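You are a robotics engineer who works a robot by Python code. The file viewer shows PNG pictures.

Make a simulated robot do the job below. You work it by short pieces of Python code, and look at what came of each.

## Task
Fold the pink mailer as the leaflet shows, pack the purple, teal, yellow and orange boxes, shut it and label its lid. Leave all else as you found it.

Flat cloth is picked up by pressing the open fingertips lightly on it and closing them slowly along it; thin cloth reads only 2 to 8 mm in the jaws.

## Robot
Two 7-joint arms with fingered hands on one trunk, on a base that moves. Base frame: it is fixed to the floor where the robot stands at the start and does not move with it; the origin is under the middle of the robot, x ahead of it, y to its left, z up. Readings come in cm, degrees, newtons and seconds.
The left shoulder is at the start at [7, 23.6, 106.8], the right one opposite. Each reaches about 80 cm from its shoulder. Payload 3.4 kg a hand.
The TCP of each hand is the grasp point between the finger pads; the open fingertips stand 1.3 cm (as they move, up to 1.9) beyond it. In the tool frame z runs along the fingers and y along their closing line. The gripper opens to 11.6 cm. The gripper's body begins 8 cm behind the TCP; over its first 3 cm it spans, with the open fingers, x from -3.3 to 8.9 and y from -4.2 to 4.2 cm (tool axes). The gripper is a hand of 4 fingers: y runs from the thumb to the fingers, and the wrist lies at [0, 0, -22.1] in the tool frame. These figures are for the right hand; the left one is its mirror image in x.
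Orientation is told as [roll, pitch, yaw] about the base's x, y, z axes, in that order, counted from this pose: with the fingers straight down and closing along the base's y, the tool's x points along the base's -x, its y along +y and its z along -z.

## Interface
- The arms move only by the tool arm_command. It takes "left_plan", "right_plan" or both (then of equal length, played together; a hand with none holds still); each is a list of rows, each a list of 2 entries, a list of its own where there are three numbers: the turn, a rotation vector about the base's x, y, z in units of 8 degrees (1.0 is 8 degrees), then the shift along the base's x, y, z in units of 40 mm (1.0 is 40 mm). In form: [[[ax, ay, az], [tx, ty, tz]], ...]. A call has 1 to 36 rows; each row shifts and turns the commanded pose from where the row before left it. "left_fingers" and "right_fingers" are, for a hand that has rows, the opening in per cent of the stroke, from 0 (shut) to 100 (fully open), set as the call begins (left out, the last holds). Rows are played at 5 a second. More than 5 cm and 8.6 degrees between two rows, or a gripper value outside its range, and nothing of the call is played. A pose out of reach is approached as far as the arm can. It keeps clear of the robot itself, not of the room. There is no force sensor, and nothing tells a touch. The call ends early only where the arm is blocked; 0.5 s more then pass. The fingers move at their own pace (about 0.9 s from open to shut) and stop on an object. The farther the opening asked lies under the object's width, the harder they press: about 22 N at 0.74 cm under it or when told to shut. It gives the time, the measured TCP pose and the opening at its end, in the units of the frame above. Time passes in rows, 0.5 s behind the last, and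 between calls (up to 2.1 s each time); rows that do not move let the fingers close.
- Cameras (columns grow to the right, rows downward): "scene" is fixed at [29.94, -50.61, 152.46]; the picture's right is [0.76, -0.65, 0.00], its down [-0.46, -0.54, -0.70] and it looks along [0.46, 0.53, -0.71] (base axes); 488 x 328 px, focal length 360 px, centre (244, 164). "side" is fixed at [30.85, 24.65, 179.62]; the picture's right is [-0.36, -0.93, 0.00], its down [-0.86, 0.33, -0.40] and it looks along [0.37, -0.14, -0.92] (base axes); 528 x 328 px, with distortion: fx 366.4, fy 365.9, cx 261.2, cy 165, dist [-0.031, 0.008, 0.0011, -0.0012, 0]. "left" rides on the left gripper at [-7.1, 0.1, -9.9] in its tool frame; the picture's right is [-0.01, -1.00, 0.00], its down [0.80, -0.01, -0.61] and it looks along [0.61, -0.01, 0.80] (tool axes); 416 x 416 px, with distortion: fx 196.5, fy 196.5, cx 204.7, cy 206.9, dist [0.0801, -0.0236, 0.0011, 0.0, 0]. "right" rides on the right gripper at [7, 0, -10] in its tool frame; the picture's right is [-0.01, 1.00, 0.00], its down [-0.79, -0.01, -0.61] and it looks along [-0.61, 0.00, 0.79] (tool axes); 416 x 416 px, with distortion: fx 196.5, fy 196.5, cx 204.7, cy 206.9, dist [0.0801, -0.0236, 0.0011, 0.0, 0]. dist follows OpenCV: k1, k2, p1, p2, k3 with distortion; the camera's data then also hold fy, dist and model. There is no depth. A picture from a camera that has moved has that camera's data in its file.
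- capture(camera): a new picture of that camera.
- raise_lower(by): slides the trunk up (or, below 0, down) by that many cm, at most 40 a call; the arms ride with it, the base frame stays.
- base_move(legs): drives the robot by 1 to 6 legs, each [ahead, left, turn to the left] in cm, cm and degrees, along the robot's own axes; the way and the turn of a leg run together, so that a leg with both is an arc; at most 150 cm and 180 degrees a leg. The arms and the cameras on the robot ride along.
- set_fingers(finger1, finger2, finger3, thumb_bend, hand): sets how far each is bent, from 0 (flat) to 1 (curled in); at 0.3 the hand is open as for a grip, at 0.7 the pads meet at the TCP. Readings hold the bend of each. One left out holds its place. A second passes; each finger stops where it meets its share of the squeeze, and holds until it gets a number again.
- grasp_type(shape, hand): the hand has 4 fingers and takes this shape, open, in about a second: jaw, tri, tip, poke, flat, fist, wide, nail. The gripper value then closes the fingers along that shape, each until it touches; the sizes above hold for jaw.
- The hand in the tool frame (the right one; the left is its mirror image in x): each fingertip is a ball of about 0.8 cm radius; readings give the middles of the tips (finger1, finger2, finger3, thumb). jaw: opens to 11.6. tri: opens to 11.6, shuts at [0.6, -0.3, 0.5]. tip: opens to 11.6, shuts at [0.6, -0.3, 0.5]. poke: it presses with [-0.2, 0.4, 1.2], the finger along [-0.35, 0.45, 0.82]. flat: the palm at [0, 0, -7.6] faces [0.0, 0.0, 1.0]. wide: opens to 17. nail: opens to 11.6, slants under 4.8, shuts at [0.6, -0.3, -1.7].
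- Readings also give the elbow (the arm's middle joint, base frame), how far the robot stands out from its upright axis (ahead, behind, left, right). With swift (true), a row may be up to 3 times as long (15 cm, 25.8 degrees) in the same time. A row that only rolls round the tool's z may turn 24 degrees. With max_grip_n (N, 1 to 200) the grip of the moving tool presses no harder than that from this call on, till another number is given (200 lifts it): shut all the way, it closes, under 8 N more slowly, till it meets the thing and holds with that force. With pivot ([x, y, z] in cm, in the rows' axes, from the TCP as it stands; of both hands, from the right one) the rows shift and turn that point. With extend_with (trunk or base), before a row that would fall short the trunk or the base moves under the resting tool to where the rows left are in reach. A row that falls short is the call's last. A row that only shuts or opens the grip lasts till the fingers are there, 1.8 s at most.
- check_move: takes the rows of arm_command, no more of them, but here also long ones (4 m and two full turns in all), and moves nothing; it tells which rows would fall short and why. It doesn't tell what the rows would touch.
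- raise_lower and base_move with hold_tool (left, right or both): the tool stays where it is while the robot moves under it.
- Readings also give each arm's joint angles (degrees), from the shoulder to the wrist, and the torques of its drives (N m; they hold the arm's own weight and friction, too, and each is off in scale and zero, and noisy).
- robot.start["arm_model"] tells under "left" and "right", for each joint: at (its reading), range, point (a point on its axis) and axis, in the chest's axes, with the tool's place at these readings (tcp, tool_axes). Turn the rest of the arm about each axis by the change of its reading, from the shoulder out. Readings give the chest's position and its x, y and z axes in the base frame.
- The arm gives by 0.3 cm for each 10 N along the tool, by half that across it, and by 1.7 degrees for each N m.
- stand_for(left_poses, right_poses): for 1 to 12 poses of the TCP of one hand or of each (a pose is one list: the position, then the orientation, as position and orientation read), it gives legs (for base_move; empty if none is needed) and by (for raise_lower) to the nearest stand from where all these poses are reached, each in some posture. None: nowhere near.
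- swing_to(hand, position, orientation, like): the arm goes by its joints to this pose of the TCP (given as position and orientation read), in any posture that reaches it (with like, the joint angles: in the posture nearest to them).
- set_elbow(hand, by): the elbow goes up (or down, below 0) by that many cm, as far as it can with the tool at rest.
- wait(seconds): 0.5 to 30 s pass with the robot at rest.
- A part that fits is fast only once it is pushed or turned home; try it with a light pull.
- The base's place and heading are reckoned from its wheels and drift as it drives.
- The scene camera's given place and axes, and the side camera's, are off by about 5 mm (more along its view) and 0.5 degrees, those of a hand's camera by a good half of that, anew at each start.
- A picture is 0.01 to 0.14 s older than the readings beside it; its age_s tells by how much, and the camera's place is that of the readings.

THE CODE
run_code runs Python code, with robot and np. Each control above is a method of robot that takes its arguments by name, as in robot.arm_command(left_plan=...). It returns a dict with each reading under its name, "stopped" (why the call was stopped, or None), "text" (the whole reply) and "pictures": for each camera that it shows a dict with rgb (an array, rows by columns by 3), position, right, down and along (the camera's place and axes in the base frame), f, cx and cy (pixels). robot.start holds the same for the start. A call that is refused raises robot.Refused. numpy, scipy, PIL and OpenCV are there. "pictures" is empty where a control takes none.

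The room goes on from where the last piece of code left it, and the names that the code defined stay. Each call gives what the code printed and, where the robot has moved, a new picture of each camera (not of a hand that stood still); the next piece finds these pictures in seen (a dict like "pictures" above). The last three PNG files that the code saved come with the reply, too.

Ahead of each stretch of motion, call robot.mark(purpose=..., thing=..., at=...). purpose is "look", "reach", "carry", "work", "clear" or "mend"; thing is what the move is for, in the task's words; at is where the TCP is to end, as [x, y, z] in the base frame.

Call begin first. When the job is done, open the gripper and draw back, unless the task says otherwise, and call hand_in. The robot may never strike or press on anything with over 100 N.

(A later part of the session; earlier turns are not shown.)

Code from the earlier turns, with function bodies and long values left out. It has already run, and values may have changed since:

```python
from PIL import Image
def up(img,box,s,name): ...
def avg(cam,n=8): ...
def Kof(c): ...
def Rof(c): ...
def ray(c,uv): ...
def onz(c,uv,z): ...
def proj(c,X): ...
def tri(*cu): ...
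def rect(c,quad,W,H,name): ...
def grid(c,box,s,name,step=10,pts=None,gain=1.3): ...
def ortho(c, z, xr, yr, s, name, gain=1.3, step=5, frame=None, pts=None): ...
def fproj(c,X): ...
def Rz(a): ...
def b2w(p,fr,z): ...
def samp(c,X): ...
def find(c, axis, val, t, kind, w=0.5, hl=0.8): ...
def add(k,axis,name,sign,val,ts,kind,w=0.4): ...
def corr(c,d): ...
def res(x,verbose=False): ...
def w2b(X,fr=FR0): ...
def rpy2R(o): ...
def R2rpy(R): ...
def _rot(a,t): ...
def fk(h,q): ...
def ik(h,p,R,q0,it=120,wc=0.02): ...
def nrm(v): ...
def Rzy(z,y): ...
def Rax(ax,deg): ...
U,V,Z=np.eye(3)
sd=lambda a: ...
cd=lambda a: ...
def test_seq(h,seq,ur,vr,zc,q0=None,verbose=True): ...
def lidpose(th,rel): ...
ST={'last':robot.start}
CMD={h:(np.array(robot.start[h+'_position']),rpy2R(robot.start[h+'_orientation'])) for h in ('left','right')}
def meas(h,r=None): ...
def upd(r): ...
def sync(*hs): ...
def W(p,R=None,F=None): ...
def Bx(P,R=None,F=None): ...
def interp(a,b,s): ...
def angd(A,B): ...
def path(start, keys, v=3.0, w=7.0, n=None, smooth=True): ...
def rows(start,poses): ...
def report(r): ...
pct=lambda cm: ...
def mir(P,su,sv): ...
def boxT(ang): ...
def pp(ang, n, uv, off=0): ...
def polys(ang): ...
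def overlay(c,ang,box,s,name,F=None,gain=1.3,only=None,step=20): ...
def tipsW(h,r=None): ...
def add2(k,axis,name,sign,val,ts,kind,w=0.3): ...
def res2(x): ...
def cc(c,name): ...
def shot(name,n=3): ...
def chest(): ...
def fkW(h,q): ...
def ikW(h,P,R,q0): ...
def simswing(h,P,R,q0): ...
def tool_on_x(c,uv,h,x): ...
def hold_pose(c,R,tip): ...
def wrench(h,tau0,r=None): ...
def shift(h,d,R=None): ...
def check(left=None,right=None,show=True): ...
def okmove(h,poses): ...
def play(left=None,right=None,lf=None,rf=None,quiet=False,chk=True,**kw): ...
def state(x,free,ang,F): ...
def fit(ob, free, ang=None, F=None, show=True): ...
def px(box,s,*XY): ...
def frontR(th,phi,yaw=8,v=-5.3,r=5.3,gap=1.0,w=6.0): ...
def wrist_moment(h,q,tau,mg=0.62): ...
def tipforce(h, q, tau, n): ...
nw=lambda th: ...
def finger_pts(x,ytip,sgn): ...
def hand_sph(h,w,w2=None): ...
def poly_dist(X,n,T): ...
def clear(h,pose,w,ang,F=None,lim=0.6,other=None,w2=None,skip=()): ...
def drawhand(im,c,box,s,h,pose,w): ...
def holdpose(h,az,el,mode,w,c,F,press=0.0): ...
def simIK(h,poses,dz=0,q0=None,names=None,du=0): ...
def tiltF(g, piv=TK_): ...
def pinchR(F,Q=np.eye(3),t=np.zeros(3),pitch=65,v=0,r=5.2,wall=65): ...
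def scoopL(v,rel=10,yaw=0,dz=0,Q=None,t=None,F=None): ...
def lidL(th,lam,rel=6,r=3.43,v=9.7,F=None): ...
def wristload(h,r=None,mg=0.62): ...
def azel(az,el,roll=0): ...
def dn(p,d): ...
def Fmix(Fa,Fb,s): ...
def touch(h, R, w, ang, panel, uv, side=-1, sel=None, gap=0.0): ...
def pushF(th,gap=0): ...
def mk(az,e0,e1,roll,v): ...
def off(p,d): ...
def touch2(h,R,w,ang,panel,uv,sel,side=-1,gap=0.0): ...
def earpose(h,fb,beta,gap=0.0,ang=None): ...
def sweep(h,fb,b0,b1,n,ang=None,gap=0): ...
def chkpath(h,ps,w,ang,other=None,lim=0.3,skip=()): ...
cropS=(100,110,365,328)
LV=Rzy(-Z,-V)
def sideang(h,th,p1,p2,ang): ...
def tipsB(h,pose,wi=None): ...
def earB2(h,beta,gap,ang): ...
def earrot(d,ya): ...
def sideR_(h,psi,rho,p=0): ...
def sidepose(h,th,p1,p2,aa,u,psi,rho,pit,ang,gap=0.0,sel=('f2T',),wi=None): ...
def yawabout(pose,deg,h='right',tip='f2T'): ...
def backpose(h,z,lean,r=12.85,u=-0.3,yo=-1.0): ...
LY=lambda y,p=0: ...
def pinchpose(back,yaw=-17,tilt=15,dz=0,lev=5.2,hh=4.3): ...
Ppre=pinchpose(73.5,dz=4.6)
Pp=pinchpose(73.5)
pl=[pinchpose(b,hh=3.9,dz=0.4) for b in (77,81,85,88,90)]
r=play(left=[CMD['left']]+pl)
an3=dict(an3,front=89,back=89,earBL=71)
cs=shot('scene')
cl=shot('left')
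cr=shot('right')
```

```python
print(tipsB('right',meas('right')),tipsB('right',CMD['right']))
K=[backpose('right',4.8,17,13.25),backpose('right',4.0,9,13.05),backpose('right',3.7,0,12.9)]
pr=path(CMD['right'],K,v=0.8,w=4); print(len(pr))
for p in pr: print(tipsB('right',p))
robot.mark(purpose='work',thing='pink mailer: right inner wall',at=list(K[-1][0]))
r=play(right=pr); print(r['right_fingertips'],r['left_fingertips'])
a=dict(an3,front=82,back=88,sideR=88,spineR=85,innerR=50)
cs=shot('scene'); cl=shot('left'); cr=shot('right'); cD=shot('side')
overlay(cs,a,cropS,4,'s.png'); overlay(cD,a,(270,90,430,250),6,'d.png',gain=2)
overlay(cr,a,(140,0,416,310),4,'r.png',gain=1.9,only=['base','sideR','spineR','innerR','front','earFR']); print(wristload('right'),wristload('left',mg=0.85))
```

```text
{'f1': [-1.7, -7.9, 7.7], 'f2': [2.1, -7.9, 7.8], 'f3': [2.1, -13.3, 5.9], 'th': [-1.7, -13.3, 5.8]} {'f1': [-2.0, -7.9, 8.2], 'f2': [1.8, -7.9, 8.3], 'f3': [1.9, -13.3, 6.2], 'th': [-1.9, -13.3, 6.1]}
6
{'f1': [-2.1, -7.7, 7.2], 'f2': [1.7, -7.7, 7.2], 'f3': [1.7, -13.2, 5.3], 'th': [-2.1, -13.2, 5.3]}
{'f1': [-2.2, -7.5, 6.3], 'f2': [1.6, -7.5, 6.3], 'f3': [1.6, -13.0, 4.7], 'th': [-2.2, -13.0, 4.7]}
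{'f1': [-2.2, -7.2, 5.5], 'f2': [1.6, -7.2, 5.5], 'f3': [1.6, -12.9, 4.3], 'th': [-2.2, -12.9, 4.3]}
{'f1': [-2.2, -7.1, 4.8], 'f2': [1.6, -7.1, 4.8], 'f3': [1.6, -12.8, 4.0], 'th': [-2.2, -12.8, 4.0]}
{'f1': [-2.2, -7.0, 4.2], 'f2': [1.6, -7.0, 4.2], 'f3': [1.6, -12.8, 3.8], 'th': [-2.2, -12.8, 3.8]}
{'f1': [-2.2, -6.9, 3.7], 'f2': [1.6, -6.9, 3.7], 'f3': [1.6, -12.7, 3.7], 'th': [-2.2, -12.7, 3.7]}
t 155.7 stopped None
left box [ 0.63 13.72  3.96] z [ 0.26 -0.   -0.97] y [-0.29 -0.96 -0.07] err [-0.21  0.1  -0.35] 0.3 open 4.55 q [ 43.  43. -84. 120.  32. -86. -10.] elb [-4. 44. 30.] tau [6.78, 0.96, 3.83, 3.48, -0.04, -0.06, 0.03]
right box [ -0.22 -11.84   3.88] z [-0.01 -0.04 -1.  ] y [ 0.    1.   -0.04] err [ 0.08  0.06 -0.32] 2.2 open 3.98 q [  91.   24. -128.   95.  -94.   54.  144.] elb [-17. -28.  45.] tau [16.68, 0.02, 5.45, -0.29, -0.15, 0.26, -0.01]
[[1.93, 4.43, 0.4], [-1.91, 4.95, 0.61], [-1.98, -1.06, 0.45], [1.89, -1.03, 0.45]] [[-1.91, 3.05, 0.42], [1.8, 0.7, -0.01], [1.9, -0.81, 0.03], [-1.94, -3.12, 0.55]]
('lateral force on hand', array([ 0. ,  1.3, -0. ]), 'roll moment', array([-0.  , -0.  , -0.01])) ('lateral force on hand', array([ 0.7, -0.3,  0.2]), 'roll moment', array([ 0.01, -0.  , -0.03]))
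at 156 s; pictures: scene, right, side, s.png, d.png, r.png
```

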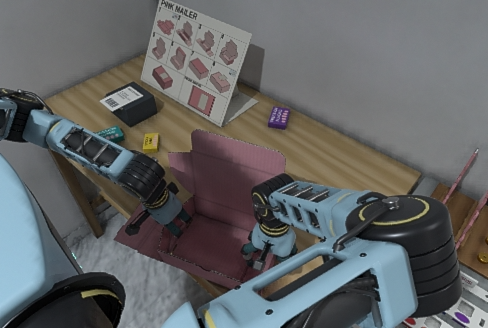

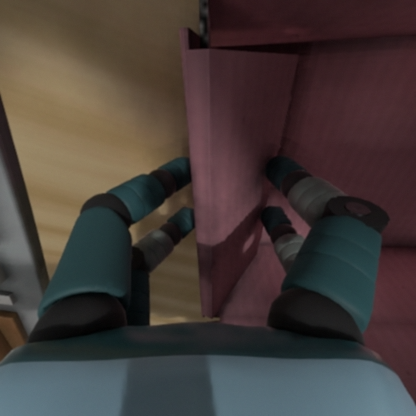

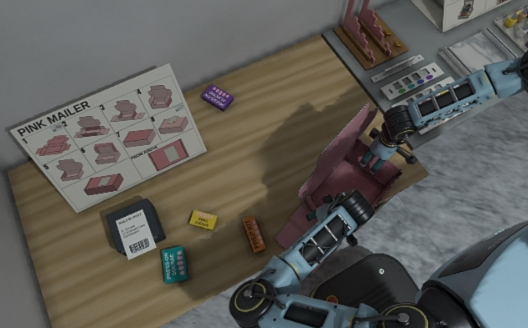

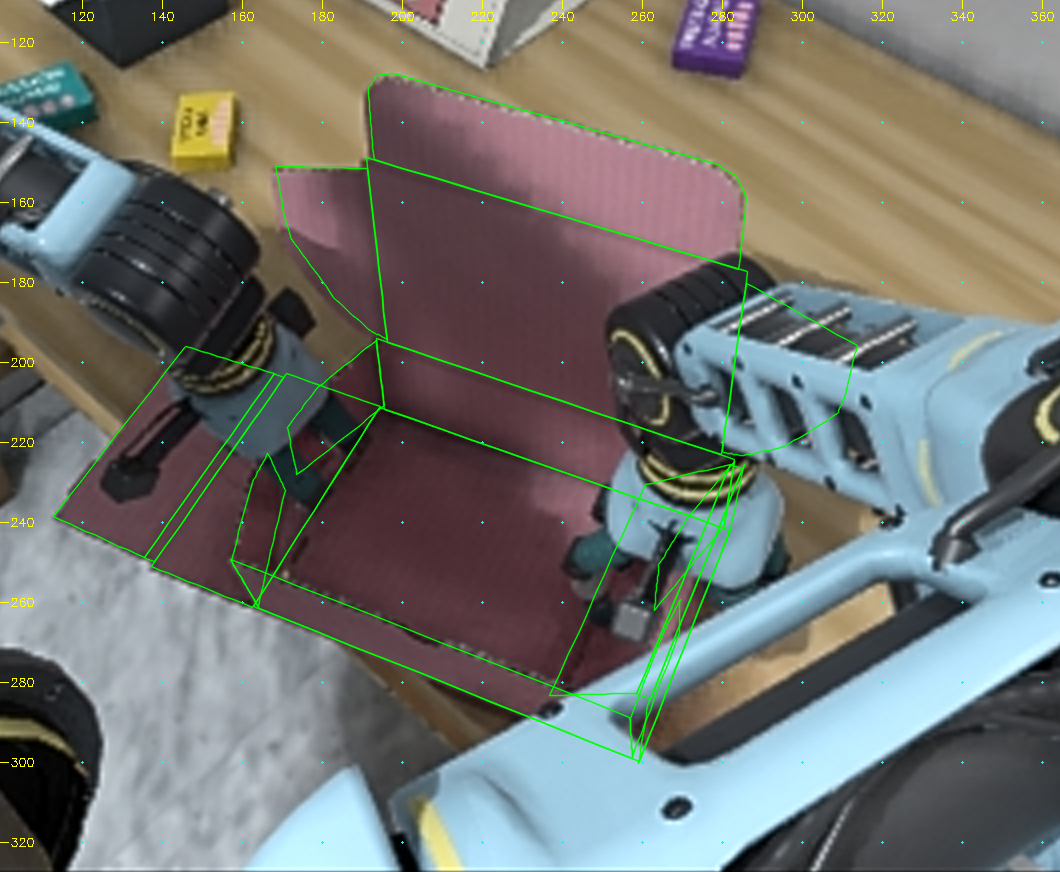

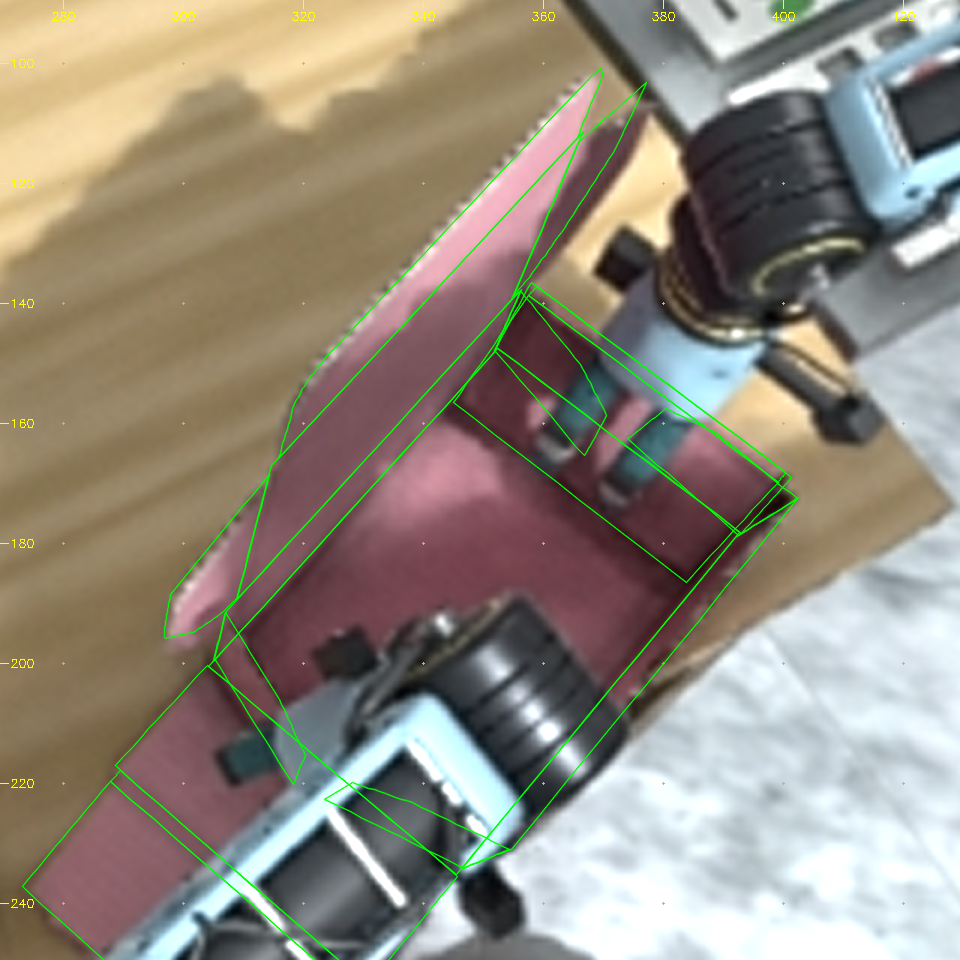

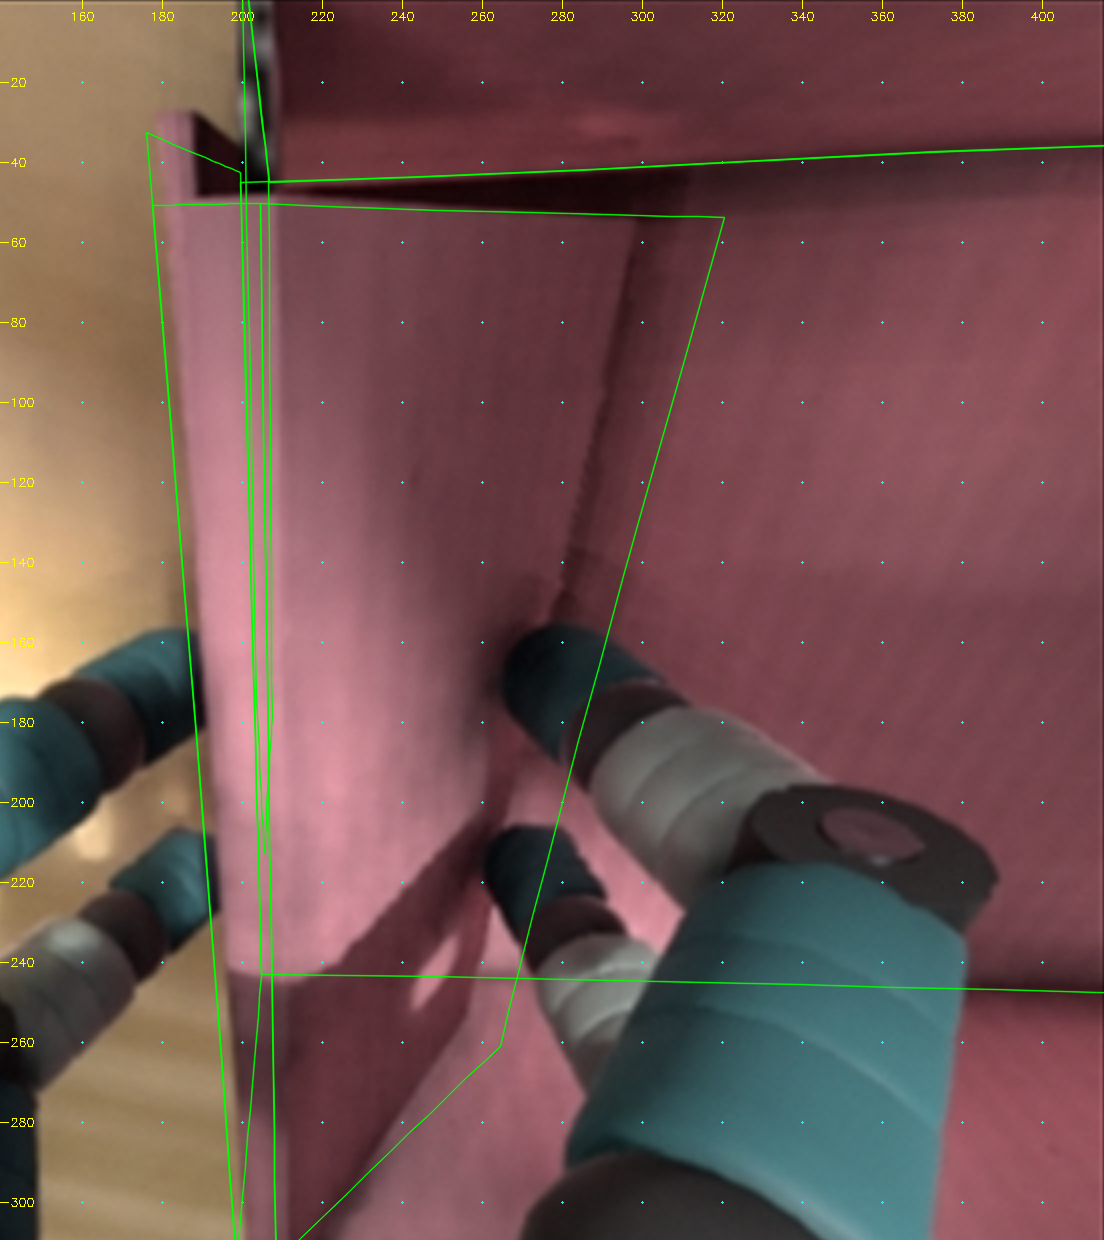

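```python
an3=dict(an3,front=82,back=86,sideR=89,spineR=88,innerR=57)
Lhold=W((0.5,4.0,0.55),LV)
Pl,Rl=Bx(*CMD['left'])
pl=path(CMD['left'],[W(Pl+[0,0,0.6],Rl),W((0.4,12.6,9.6),Bx(*interp(CMD['left'],Lhold,0.3))[1]),W((0.5,5.0,9.4),Bx(*interp(CMD['left'],Lhold,0.9))[1]),W((0.5,4.0,2.6),LV),Lhold],v=3.0)
pl=[CMD['left']]+pl
for i,p in enumerate(pl): print(i,Bx(p[0]),clear('left',p,11.6,an3,lim=1.0,other=(CMD['right'],8.4)))
print(okmove('left',pl))
```

```text
0 [ 0.84 13.62  4.31] {}
1 [ 0.73 13.36  7.52] {}
2 [ 0.39 12.58  9.6 ] {}
3 [ 0.28 10.05  9.57] {}
4 [0.43 6.5  9.49] {}
5 [0.5  4.83 9.24] {}
6 [0.5  4.28 6.81] {}
7 [0.5  4.01 3.35] {}
8 [0.5  4.   0.55] {'base': ('f1T', -0.9), 'sideL': ('f3T', 0.4), 'table': ('f1T', -0.7)}
ok
at 156 s; pictures: scene, side
```

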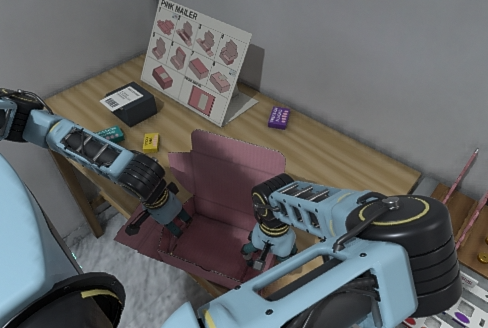

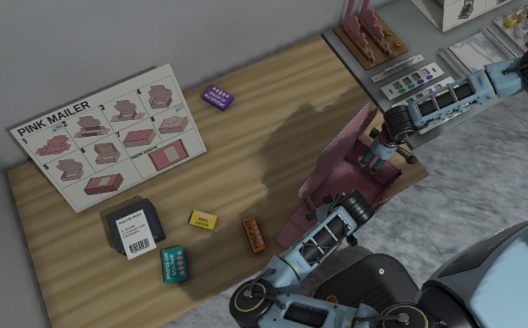

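```python
pl=[CMD['left']]+pl[:-2]+[W((0.5,4.05,3.8),LV),W((0.5,4,1.8),LV),Lhold]
robot.mark(purpose='reach',thing='pink mailer: hold its base',at=list(Lhold[0]))
r=play(left=pl,right=[backpose('right',3.7,0,12.85)],lf=100)
robot.mark(purpose='work',thing='pink mailer: right inner wall into its slots',at=list(CMD['right'][0]))
r=robot.set_fingers(finger1=0.72,finger2=0.72,hand='right'); upd(r); report(r); print(r['right_fingertips'],r['right_bend'])
a=dict(an3,sideR=90,spineR=90,innerR=88)
cs=shot('scene'); cl=shot('left'); cr=shot('right'); cD=shot('side')
overlay(cl,a,(0,0,416,416),2,'l.png',gain=1.8); overlay(cD,a,(270,90,430,250),6,'d.png',gain=2)
overlay(cr,a,(140,0,416,310),4,'r.png',gain=2.4,only=['base','sideR','spineR','innerR','front']); print(wristload('right'))
```

```text
t 159.6 stopped None
left box [0.67 3.8  1.23] z [ 0.   -0.01 -1.  ] y [-0.   -1.    0.01] err [ 0.17 -0.2   0.68] 0.4 open 11.59 q [ 43.  20. -76.  92.  46. -86.  -5.] elb [-4. 33. 27.] tau [0.45, 4.02, -3.66, -1.94, -0.11, 0.55, 0.05]
right box [ -0.26 -11.85   3.91] z [-0.   -0.04 -1.  ] y [ 0.01  1.   -0.04] err [ 0.04  0.   -0.29] 2.2 open 3.92 q [  91.   23. -128.   94.  -93.   54.  144.] elb [-17. -28.  45.] tau [16.1, 0.46, 6.17, 0.01, 0.06, 0.25, -0.04]
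t 161.1 stopped None
left box [0.67 3.86 1.21] z [-0. -0. -1.] y [-0. -1.  0.] err [ 0.17 -0.14  0.66] 0.1 open 11.52 q [ 43.  20. -75.  92.  46. -87.  -5.] elb [-4. 33. 27.] tau [0.95, 3.08, -3.28, -2.1, -0.35, 0.81, 0.13]
right box [ -0.19 -11.89   3.86] z [-0.   -0.04 -1.  ] y [-0.    1.   -0.04] err [ 0.11 -0.04 -0.34] 2.3 open 2.2 q [  91.   23. -128.   94.  -93.   54.  144.] elb [-17. -28.  45.] tau [18.09, 1.3, 5.82, -0.39, -0.11, 0.46, 0.06]
[[1.81, 2.77, 0.47], [-1.78, 2.8, 0.6], [-1.98, -1.06, 0.45], [1.8, -0.94, 0.57]] [0.56, 0.56, 0.69, 0.7]
('lateral force on hand', array([ 0.6,  2. , -0.1]), 'roll moment', array([0.  , 0.  , 0.06]))
at 161 s; pictures: scene, right, left, side, l.png, d.png, r.png
```

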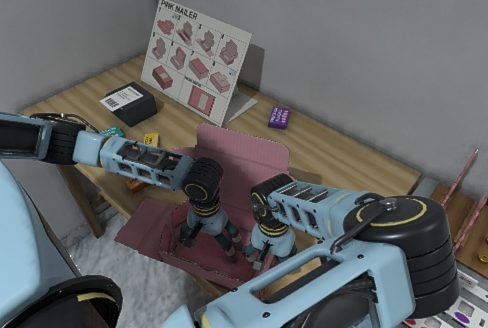

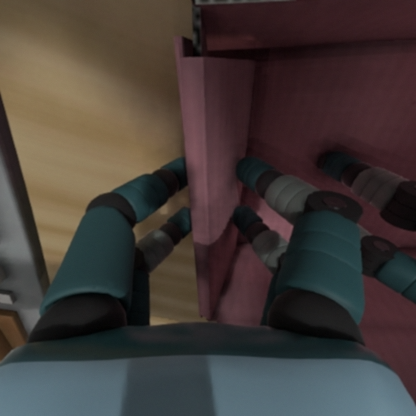

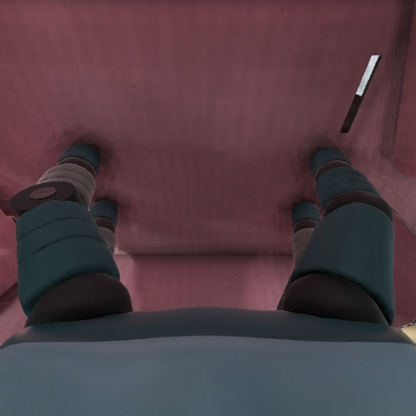

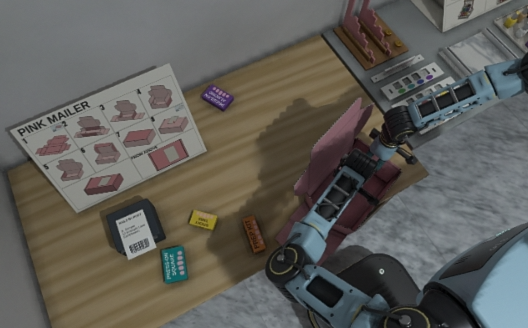

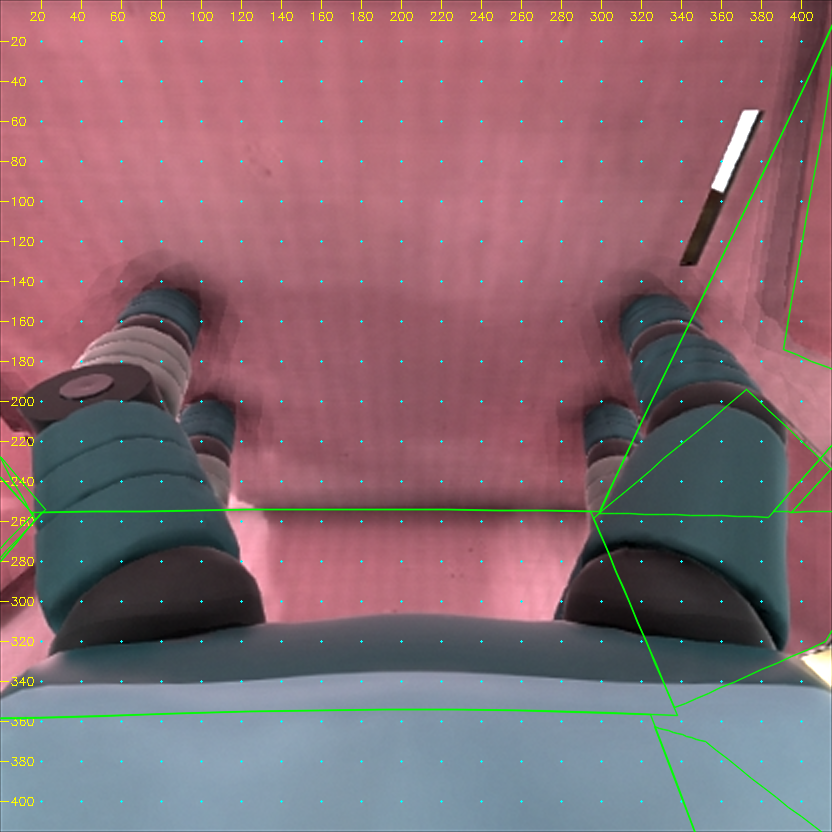

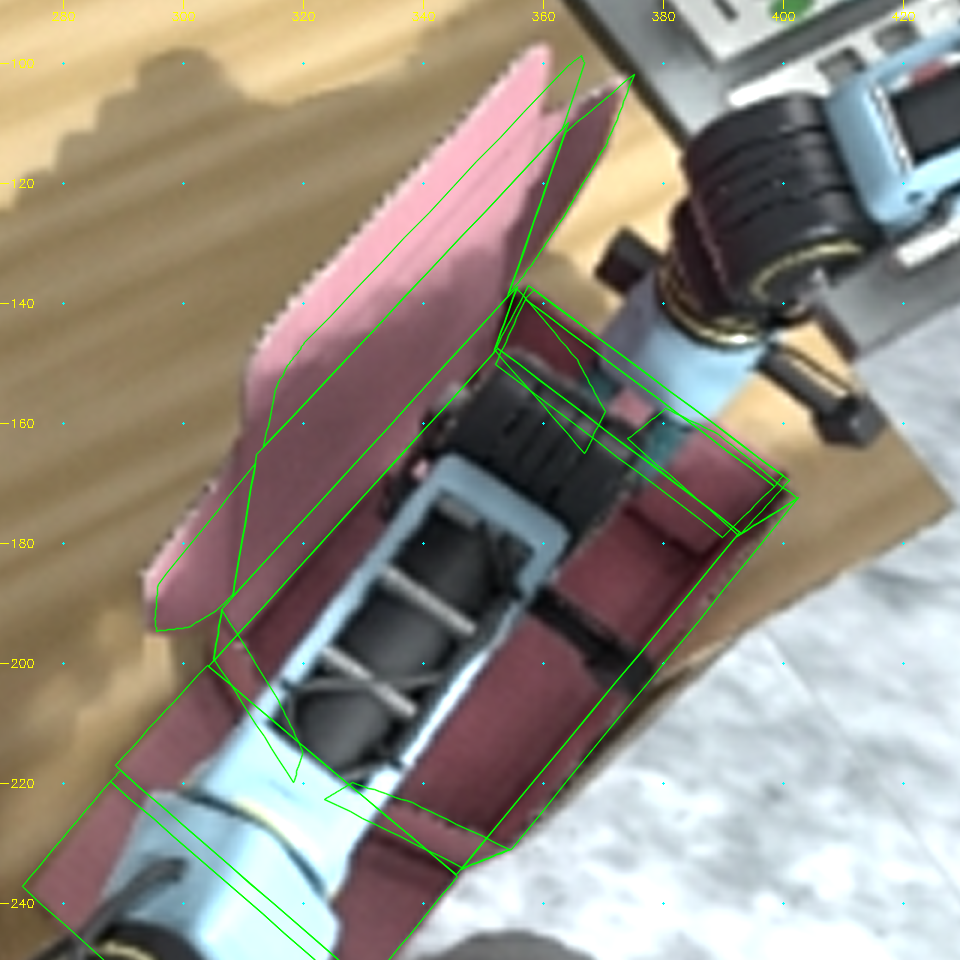

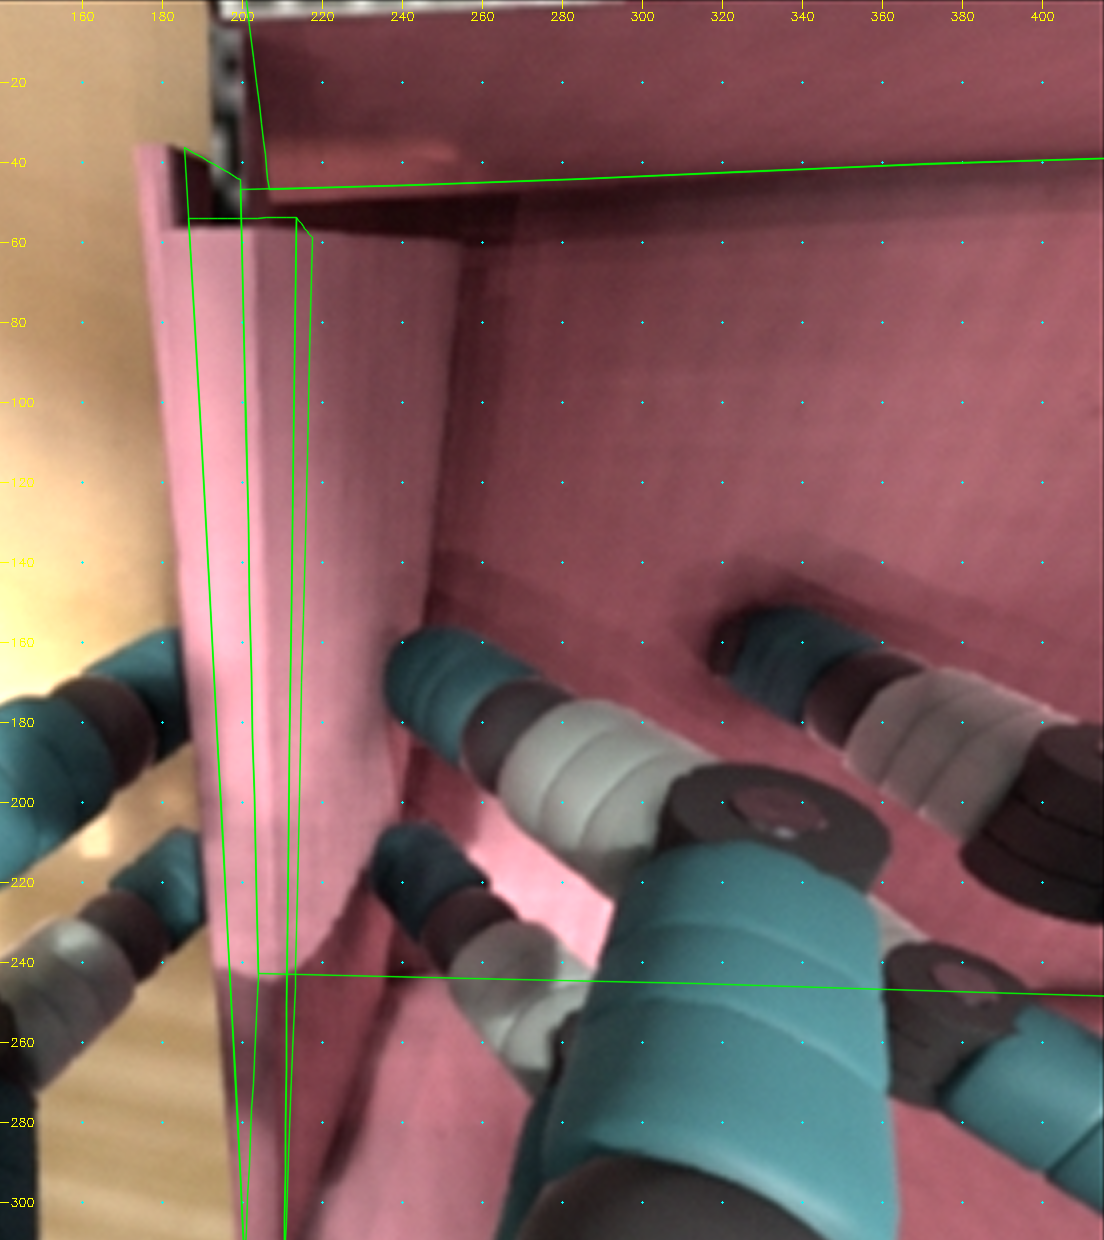

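```python
m=meas('right'); CMD['right']=(m[0].copy(),m[1].copy())
CMD['left']=(CMD['left'][0]-np.array([0,0,0.3]),CMD['left'][1])
p1=W((-0.2,-12.45,3.0),sideR_('right',90,84,0))
pr=path(CMD['right'],[p1],n=3)+[p1]*3
r=play(right=pr,rf=0); print(r['right_fingertips'],r['right_bend'],wristload('right'))
a=dict(an3,sideR=76,spineR=90,innerR=88,back=82)
cr=shot('right'); cD=shot('side'); cl=shot('left')
overlay(cD,a,(330,120,420,210),10,'d.png',gain=2.2,step=10)
overlay(cr,a,(140,0,416,310),4,'r.png',gain=2.4,only=['base','sideR','spineR','innerR','front'])
```

```text
t 162.9 stopped None
left box [0.65 3.72 1.12] z [-0. -0. -1.] y [-0. -1.  0.] err [ 0.15 -0.28  0.87] 0.2 open 11.31 q [ 43.  20. -75.  92.  46. -87.  -5.] elb [-4. 34. 27.] tau [0.42, 2.07, -2.71, -1.27, -0.24, 1.55, 0.07]
right box [ -0.17 -12.61   3.14] z [ 0.    0.1  -0.99] y [0.   0.99 0.1 ] err [ 0.03 -0.16  0.14] 0.2 open 0.88 q [  88.   29. -126.   93.  -89.   49.  133.] elb [-19. -31.  44.] tau [14.77, -1.64, 6.78, 0.59, 0.26, -0.3, 0.05]
[[1.86, 2.05, 0.34], [-1.91, 2.1, 0.57], [-1.88, -0.08, 0.08], [1.85, -0.16, 0.21]] [0.62, 0.61, 0.74, 0.75] ('lateral force on hand', array([-0. , -1.6, -0.2]), 'roll moment', array([-0.  , -0.01,  0.05]))
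at 163 s; pictures: scene, right, side, d.png, r.png
```

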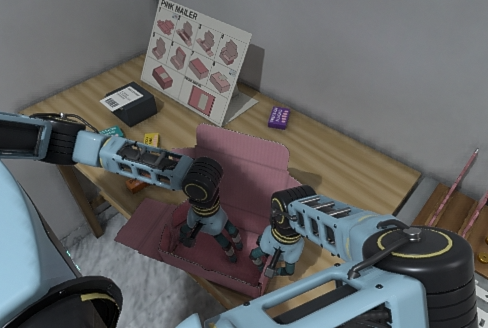

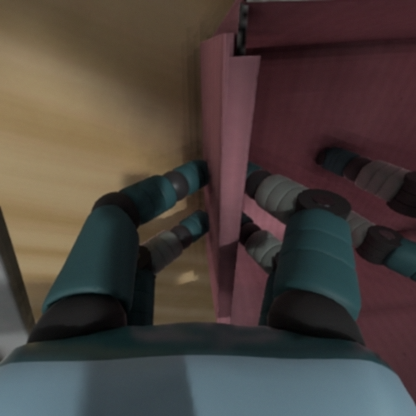

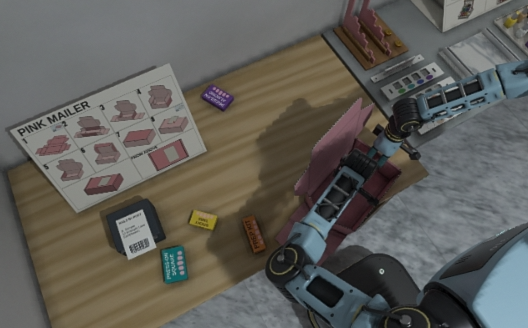

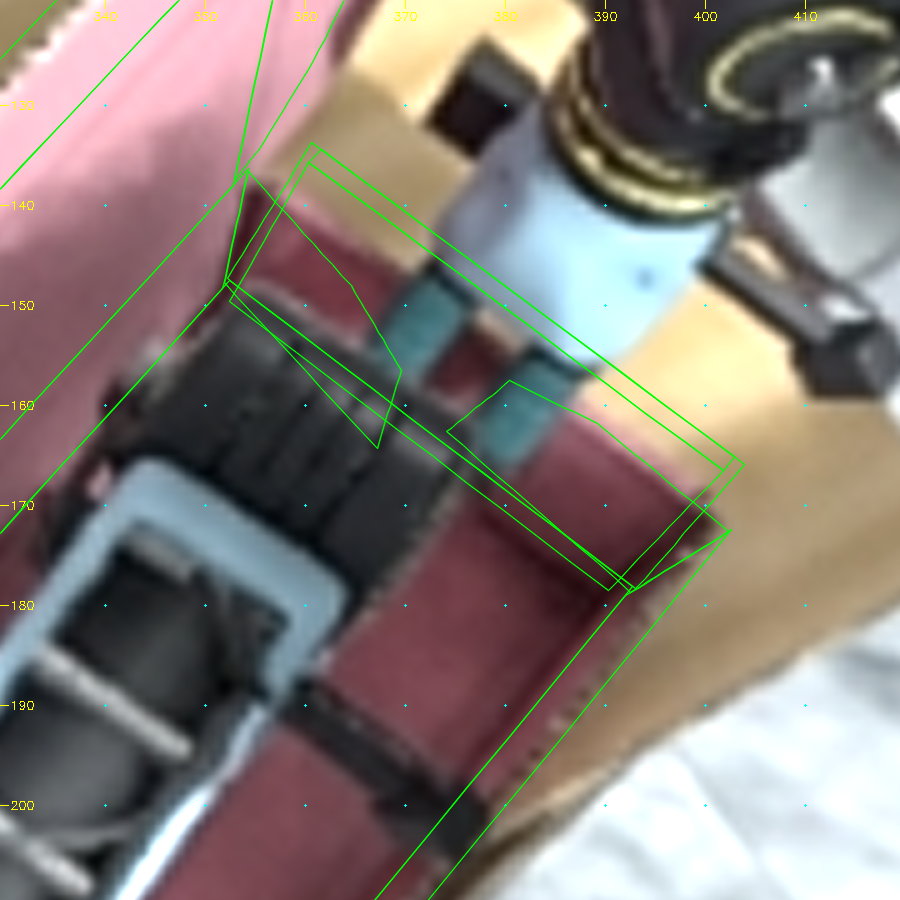

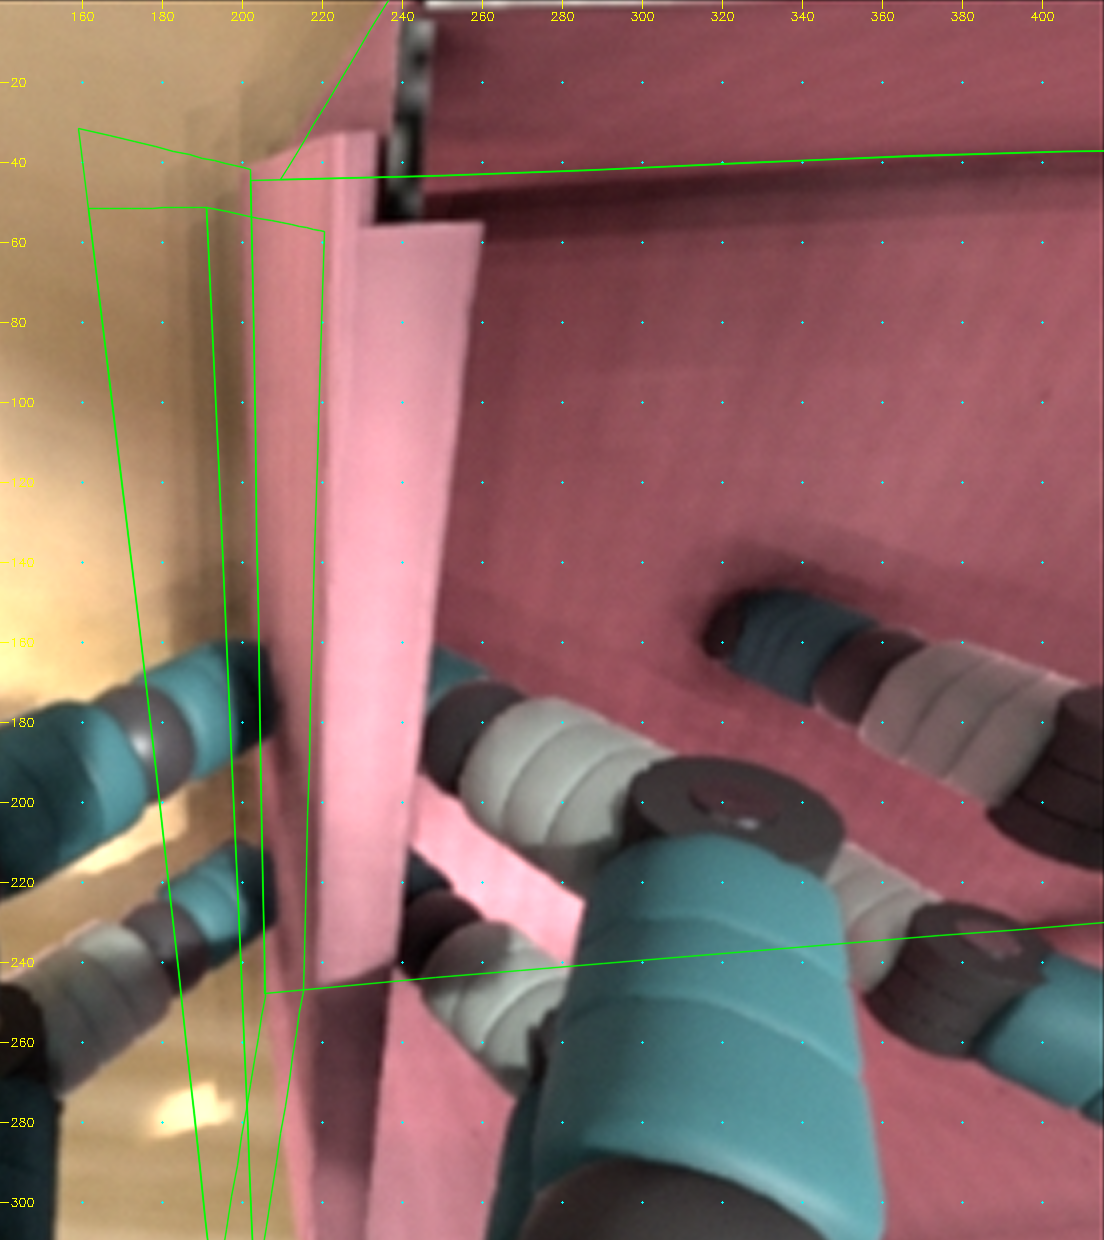

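```python
print(ST['last']['text']); print([k for k in ST['last'].keys()])
ob=[(cr,'sideR',(-7.8,-11.92),(201,41)),(cr,'sideR',(-7.8,-18.87),(228,32)),(cr,'spineR',(-7.45,-18.87),(229,55.5)),(cr,'spineR',(-7.45,-19.6),(257,55)),
    (cr,'spineR',((-7.45,-19.6),(7.45,-19.6)),[(245,160),(236,240),(230,300)]),(cr,'spineR',((-7.45,-18.87),(7.45,-18.87)),[(224,160),(221,240)]),(cr,'base',((-7.7,-11),(-7.7,11)),[(260,47),(400,38)]),(cr,'sideR',((-7.8,-11.92),(7.8,-11.92)),[(202,100),(203,150)])]
a5,F5=fit(ob,['du','dv','yaw','sideR','spineR'],ang=dict(a,sideR=90))
grid(cl,(0,120,130,340),5,'l.png',gain=2.4,step=10)
```

```text
clock: 162.9
left_position: [55.43, -10.07, 77.19]
left_orientation: [0.2, 0.0, -153.5]
left_opening: 11.31
left_shape: jaw
left_bend: [0.29, 0.29, 0.3, 0.32]
left_fingertips: [[-1.93, 6.73, 0.36], [1.93, 6.7, 0.37], [1.94, -6.74, 0.35], [-1.83, -6.61, 0.34]]
left_joint angles: [42.7, 20.5, -75.4, 91.8, 46.4, -86.6, -4.9]
left_joint torques: [0.42, 2.07, -2.71, -1.27, -0.24, 1.55, 0.07]
left_elbow: [37.8, 14.75, 103.15]
right_position: [62.01, -25.04, 79.21]
right_orientation: [5.8, 0.0, 26.5]
right_opening: 0.88
right_shape: jaw
right_bend: [0.62, 0.61, 0.74, 0.75]
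right_fingertips: [[1.86, 2.05, 0.34], [-1.91, 2.1, 0.57], [-1.88, -0.08, 0.08], [1.85, -0.16, 0.21]]
right_joint angles: [88.1, 29.4, -125.9, 92.8, -88.7, 49.1, 133.4]
right_joint torques: [14.77, -1.64, 6.78, 0.59, 0.26, -0.3, 0.05]
right_elbow: [53.57, -49.5, 119.64]
right joints allow a turn about the tool's z of: [40.0, -300.0]
trunk travel left (down, up): [-72.7, 21.3]
robot x, y, heading: [16.78, -19.0, 8.2]
stands out: [49.5, 26.3, 37.3, 42.7]
chest position: [16.75, -19.14, 122.14]
chest axes: [[0.9901, 0.1405, 0.001], [-0.1405, 0.9901, 0.0003], [-0.0009, -0.0004, 1.0]]
['stopped', 'text', 'clock', 'left_position', 'left_orientation', 'left_opening', 'left_shape', 'left_bend', 'left_fingertips', 'left_joint angles', 'left_joint torques', 'left_elbow', 'right_position', 'right_orientation', 'right_opening', 'right_shape', 'right_bend', 'right_fingertips', 'right_joint angles', 'right_joint torques', 'right_elbow', 'trunk travel left (down, up)', 'robot x, y, heading', 'stands out', 'chest position', 'chest axes', 'pictures', 'arm_model', "left joints allow a turn about the tool's z of", "right joints allow a turn about the tool's z of", 'right hand out of reach, approached as far as the arm can', 'stopped in row 8 (right hand)']
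{'du': (-0.0, 0.05), 'dv': (-0.03, 0.04), 'yaw': (0.39, 0.23), 'sideR': (90.03, 0.35), 'spineR': (92.98, 5.77)} res [-0.4  3.1  1.3  3.1 -0.6 -0.5  0.3 -1.3 -0.3 -0.1 -0.  -0.2 -0.4  1.3  0.1  0.1  0.4]
at 163 s; pictures: l.png
```

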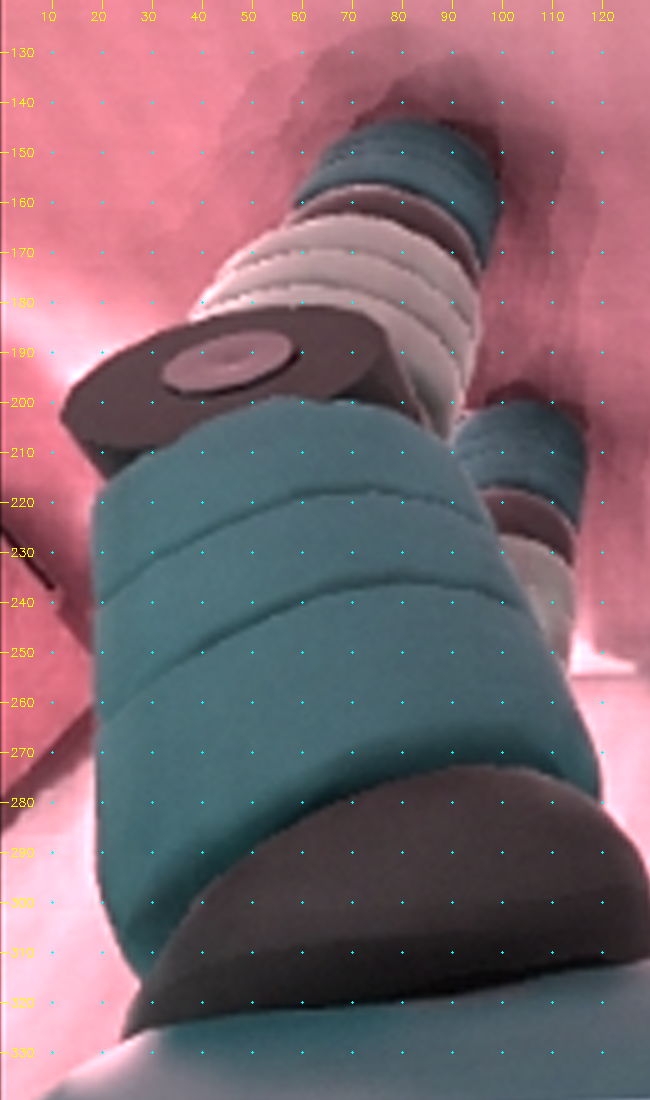

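```python
p2=(CMD['right'][0]-np.array([0,0,0.8]),CMD['right'][1])
r=play(right=path(CMD['right'],[p2],n=2)+[p2]); print(r['right_fingertips'],wristload('right')); print(r['text'][-200:])
cl0=shot('left')
robot.mark(purpose='clear',thing='pink mailer: right side wall',at=list(p2[0]))
p3=W((-0.2,-11.6,2.7),sideR_('right',90,86,0))
r=play(right=[p2,p3,p3],rf=pct(3.6)); print(r['right_fingertips'])
a=dict(an3,sideR=90,spineR=90,innerR=90,back=82)
cr=shot('right'); cD=shot('side'); cl=shot('left')
overlay(cD,a,(330,120,420,210),10,'d.png',gain=2.2,step=10)
overlay(cr,a,(140,0,416,310),4,'r.png',gain=2.4,only=['base','sideR','spineR','innerR','front'])
Image.fromarray(np.hstack([grid(c,(0,190,70,300),8,None,gain=2.4,step=10) for c in (cl0,cl)])).save('l.png')
```

```text
t 164.0 stopped None
left box [0.62 3.87 1.24] z [-0.  0. -1.] y [-0. -1. -0.] err [ 0.12 -0.13  0.99] 0.2 open 11.57 q [ 43.  20. -75.  91.  46. -87.  -5.] elb [-4. 34. 27.] tau [-0.51, 2.66, -3.46, -1.25, 0.27, 1.09, 0.08]
right box [ -0.13 -12.52   3.14] z [ 0.    0.11 -0.99] y [-0.    0.99  0.11] err [ 0.07 -0.07  0.94] 0.3 open 0.98 q [  88.   30. -126.   92.  -89.   49.  133.] elb [-19. -30.  43.] tau [5.38, -1.23, 0.9, 0.54, 0.14, -0.25, 0.05]
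[[1.97, 1.93, 0.34], [-1.94, 2.13, 0.46], [-1.9, 0.02, 0.0], [1.84, 0.04, 0.05]] ('lateral force on hand', array([-0.4, -0.9, -0.1]), 'roll moment', array([-0.  , -0.01,  0.05]))
, y, heading: [16.79, -19.0, 8.2]
stands out: [49.6, 26.3, 37.1, 42.8]
chest position: [16.76, -19.23, 122.1]
chest axes: [[0.9901, 0.1403, 0.0022], [-0.1404, 0.9901, 0.0005], [-0.0021, -0.0008, 1.0]]
t 165.9 stopped None
left box [0.65 3.87 1.21] z [ 0. -0. -1.] y [-0. -1.  0.] err [ 0.15 -0.13  0.96] 0.2 open 11.52 q [ 43.  20. -75.  92.  46. -87.  -5.] elb [-4. 34. 27.] tau [1.39, 3.38, -3.43, -1.89, -0.17, 0.79, 0.08]
right box [ -0.15 -11.7    2.73] z [ 0.    0.07 -1.  ] y [0.   1.   0.07] err [ 0.05 -0.1   0.03] 0.2 open 3.97 q [  88.   27. -127.   93.  -91.   50.  138.] elb [-18. -30.  43.] tau [18.48, 0.55, 6.6, -0.29, -0.16, 0.23, 0.04]
[[1.87, 3.12, 0.42], [-1.91, 2.99, 0.5], [-1.89, -2.67, 0.34], [1.73, -2.65, 0.36]]
at 166 s; pictures: scene, right, side, d.png, r.png, l.png
```

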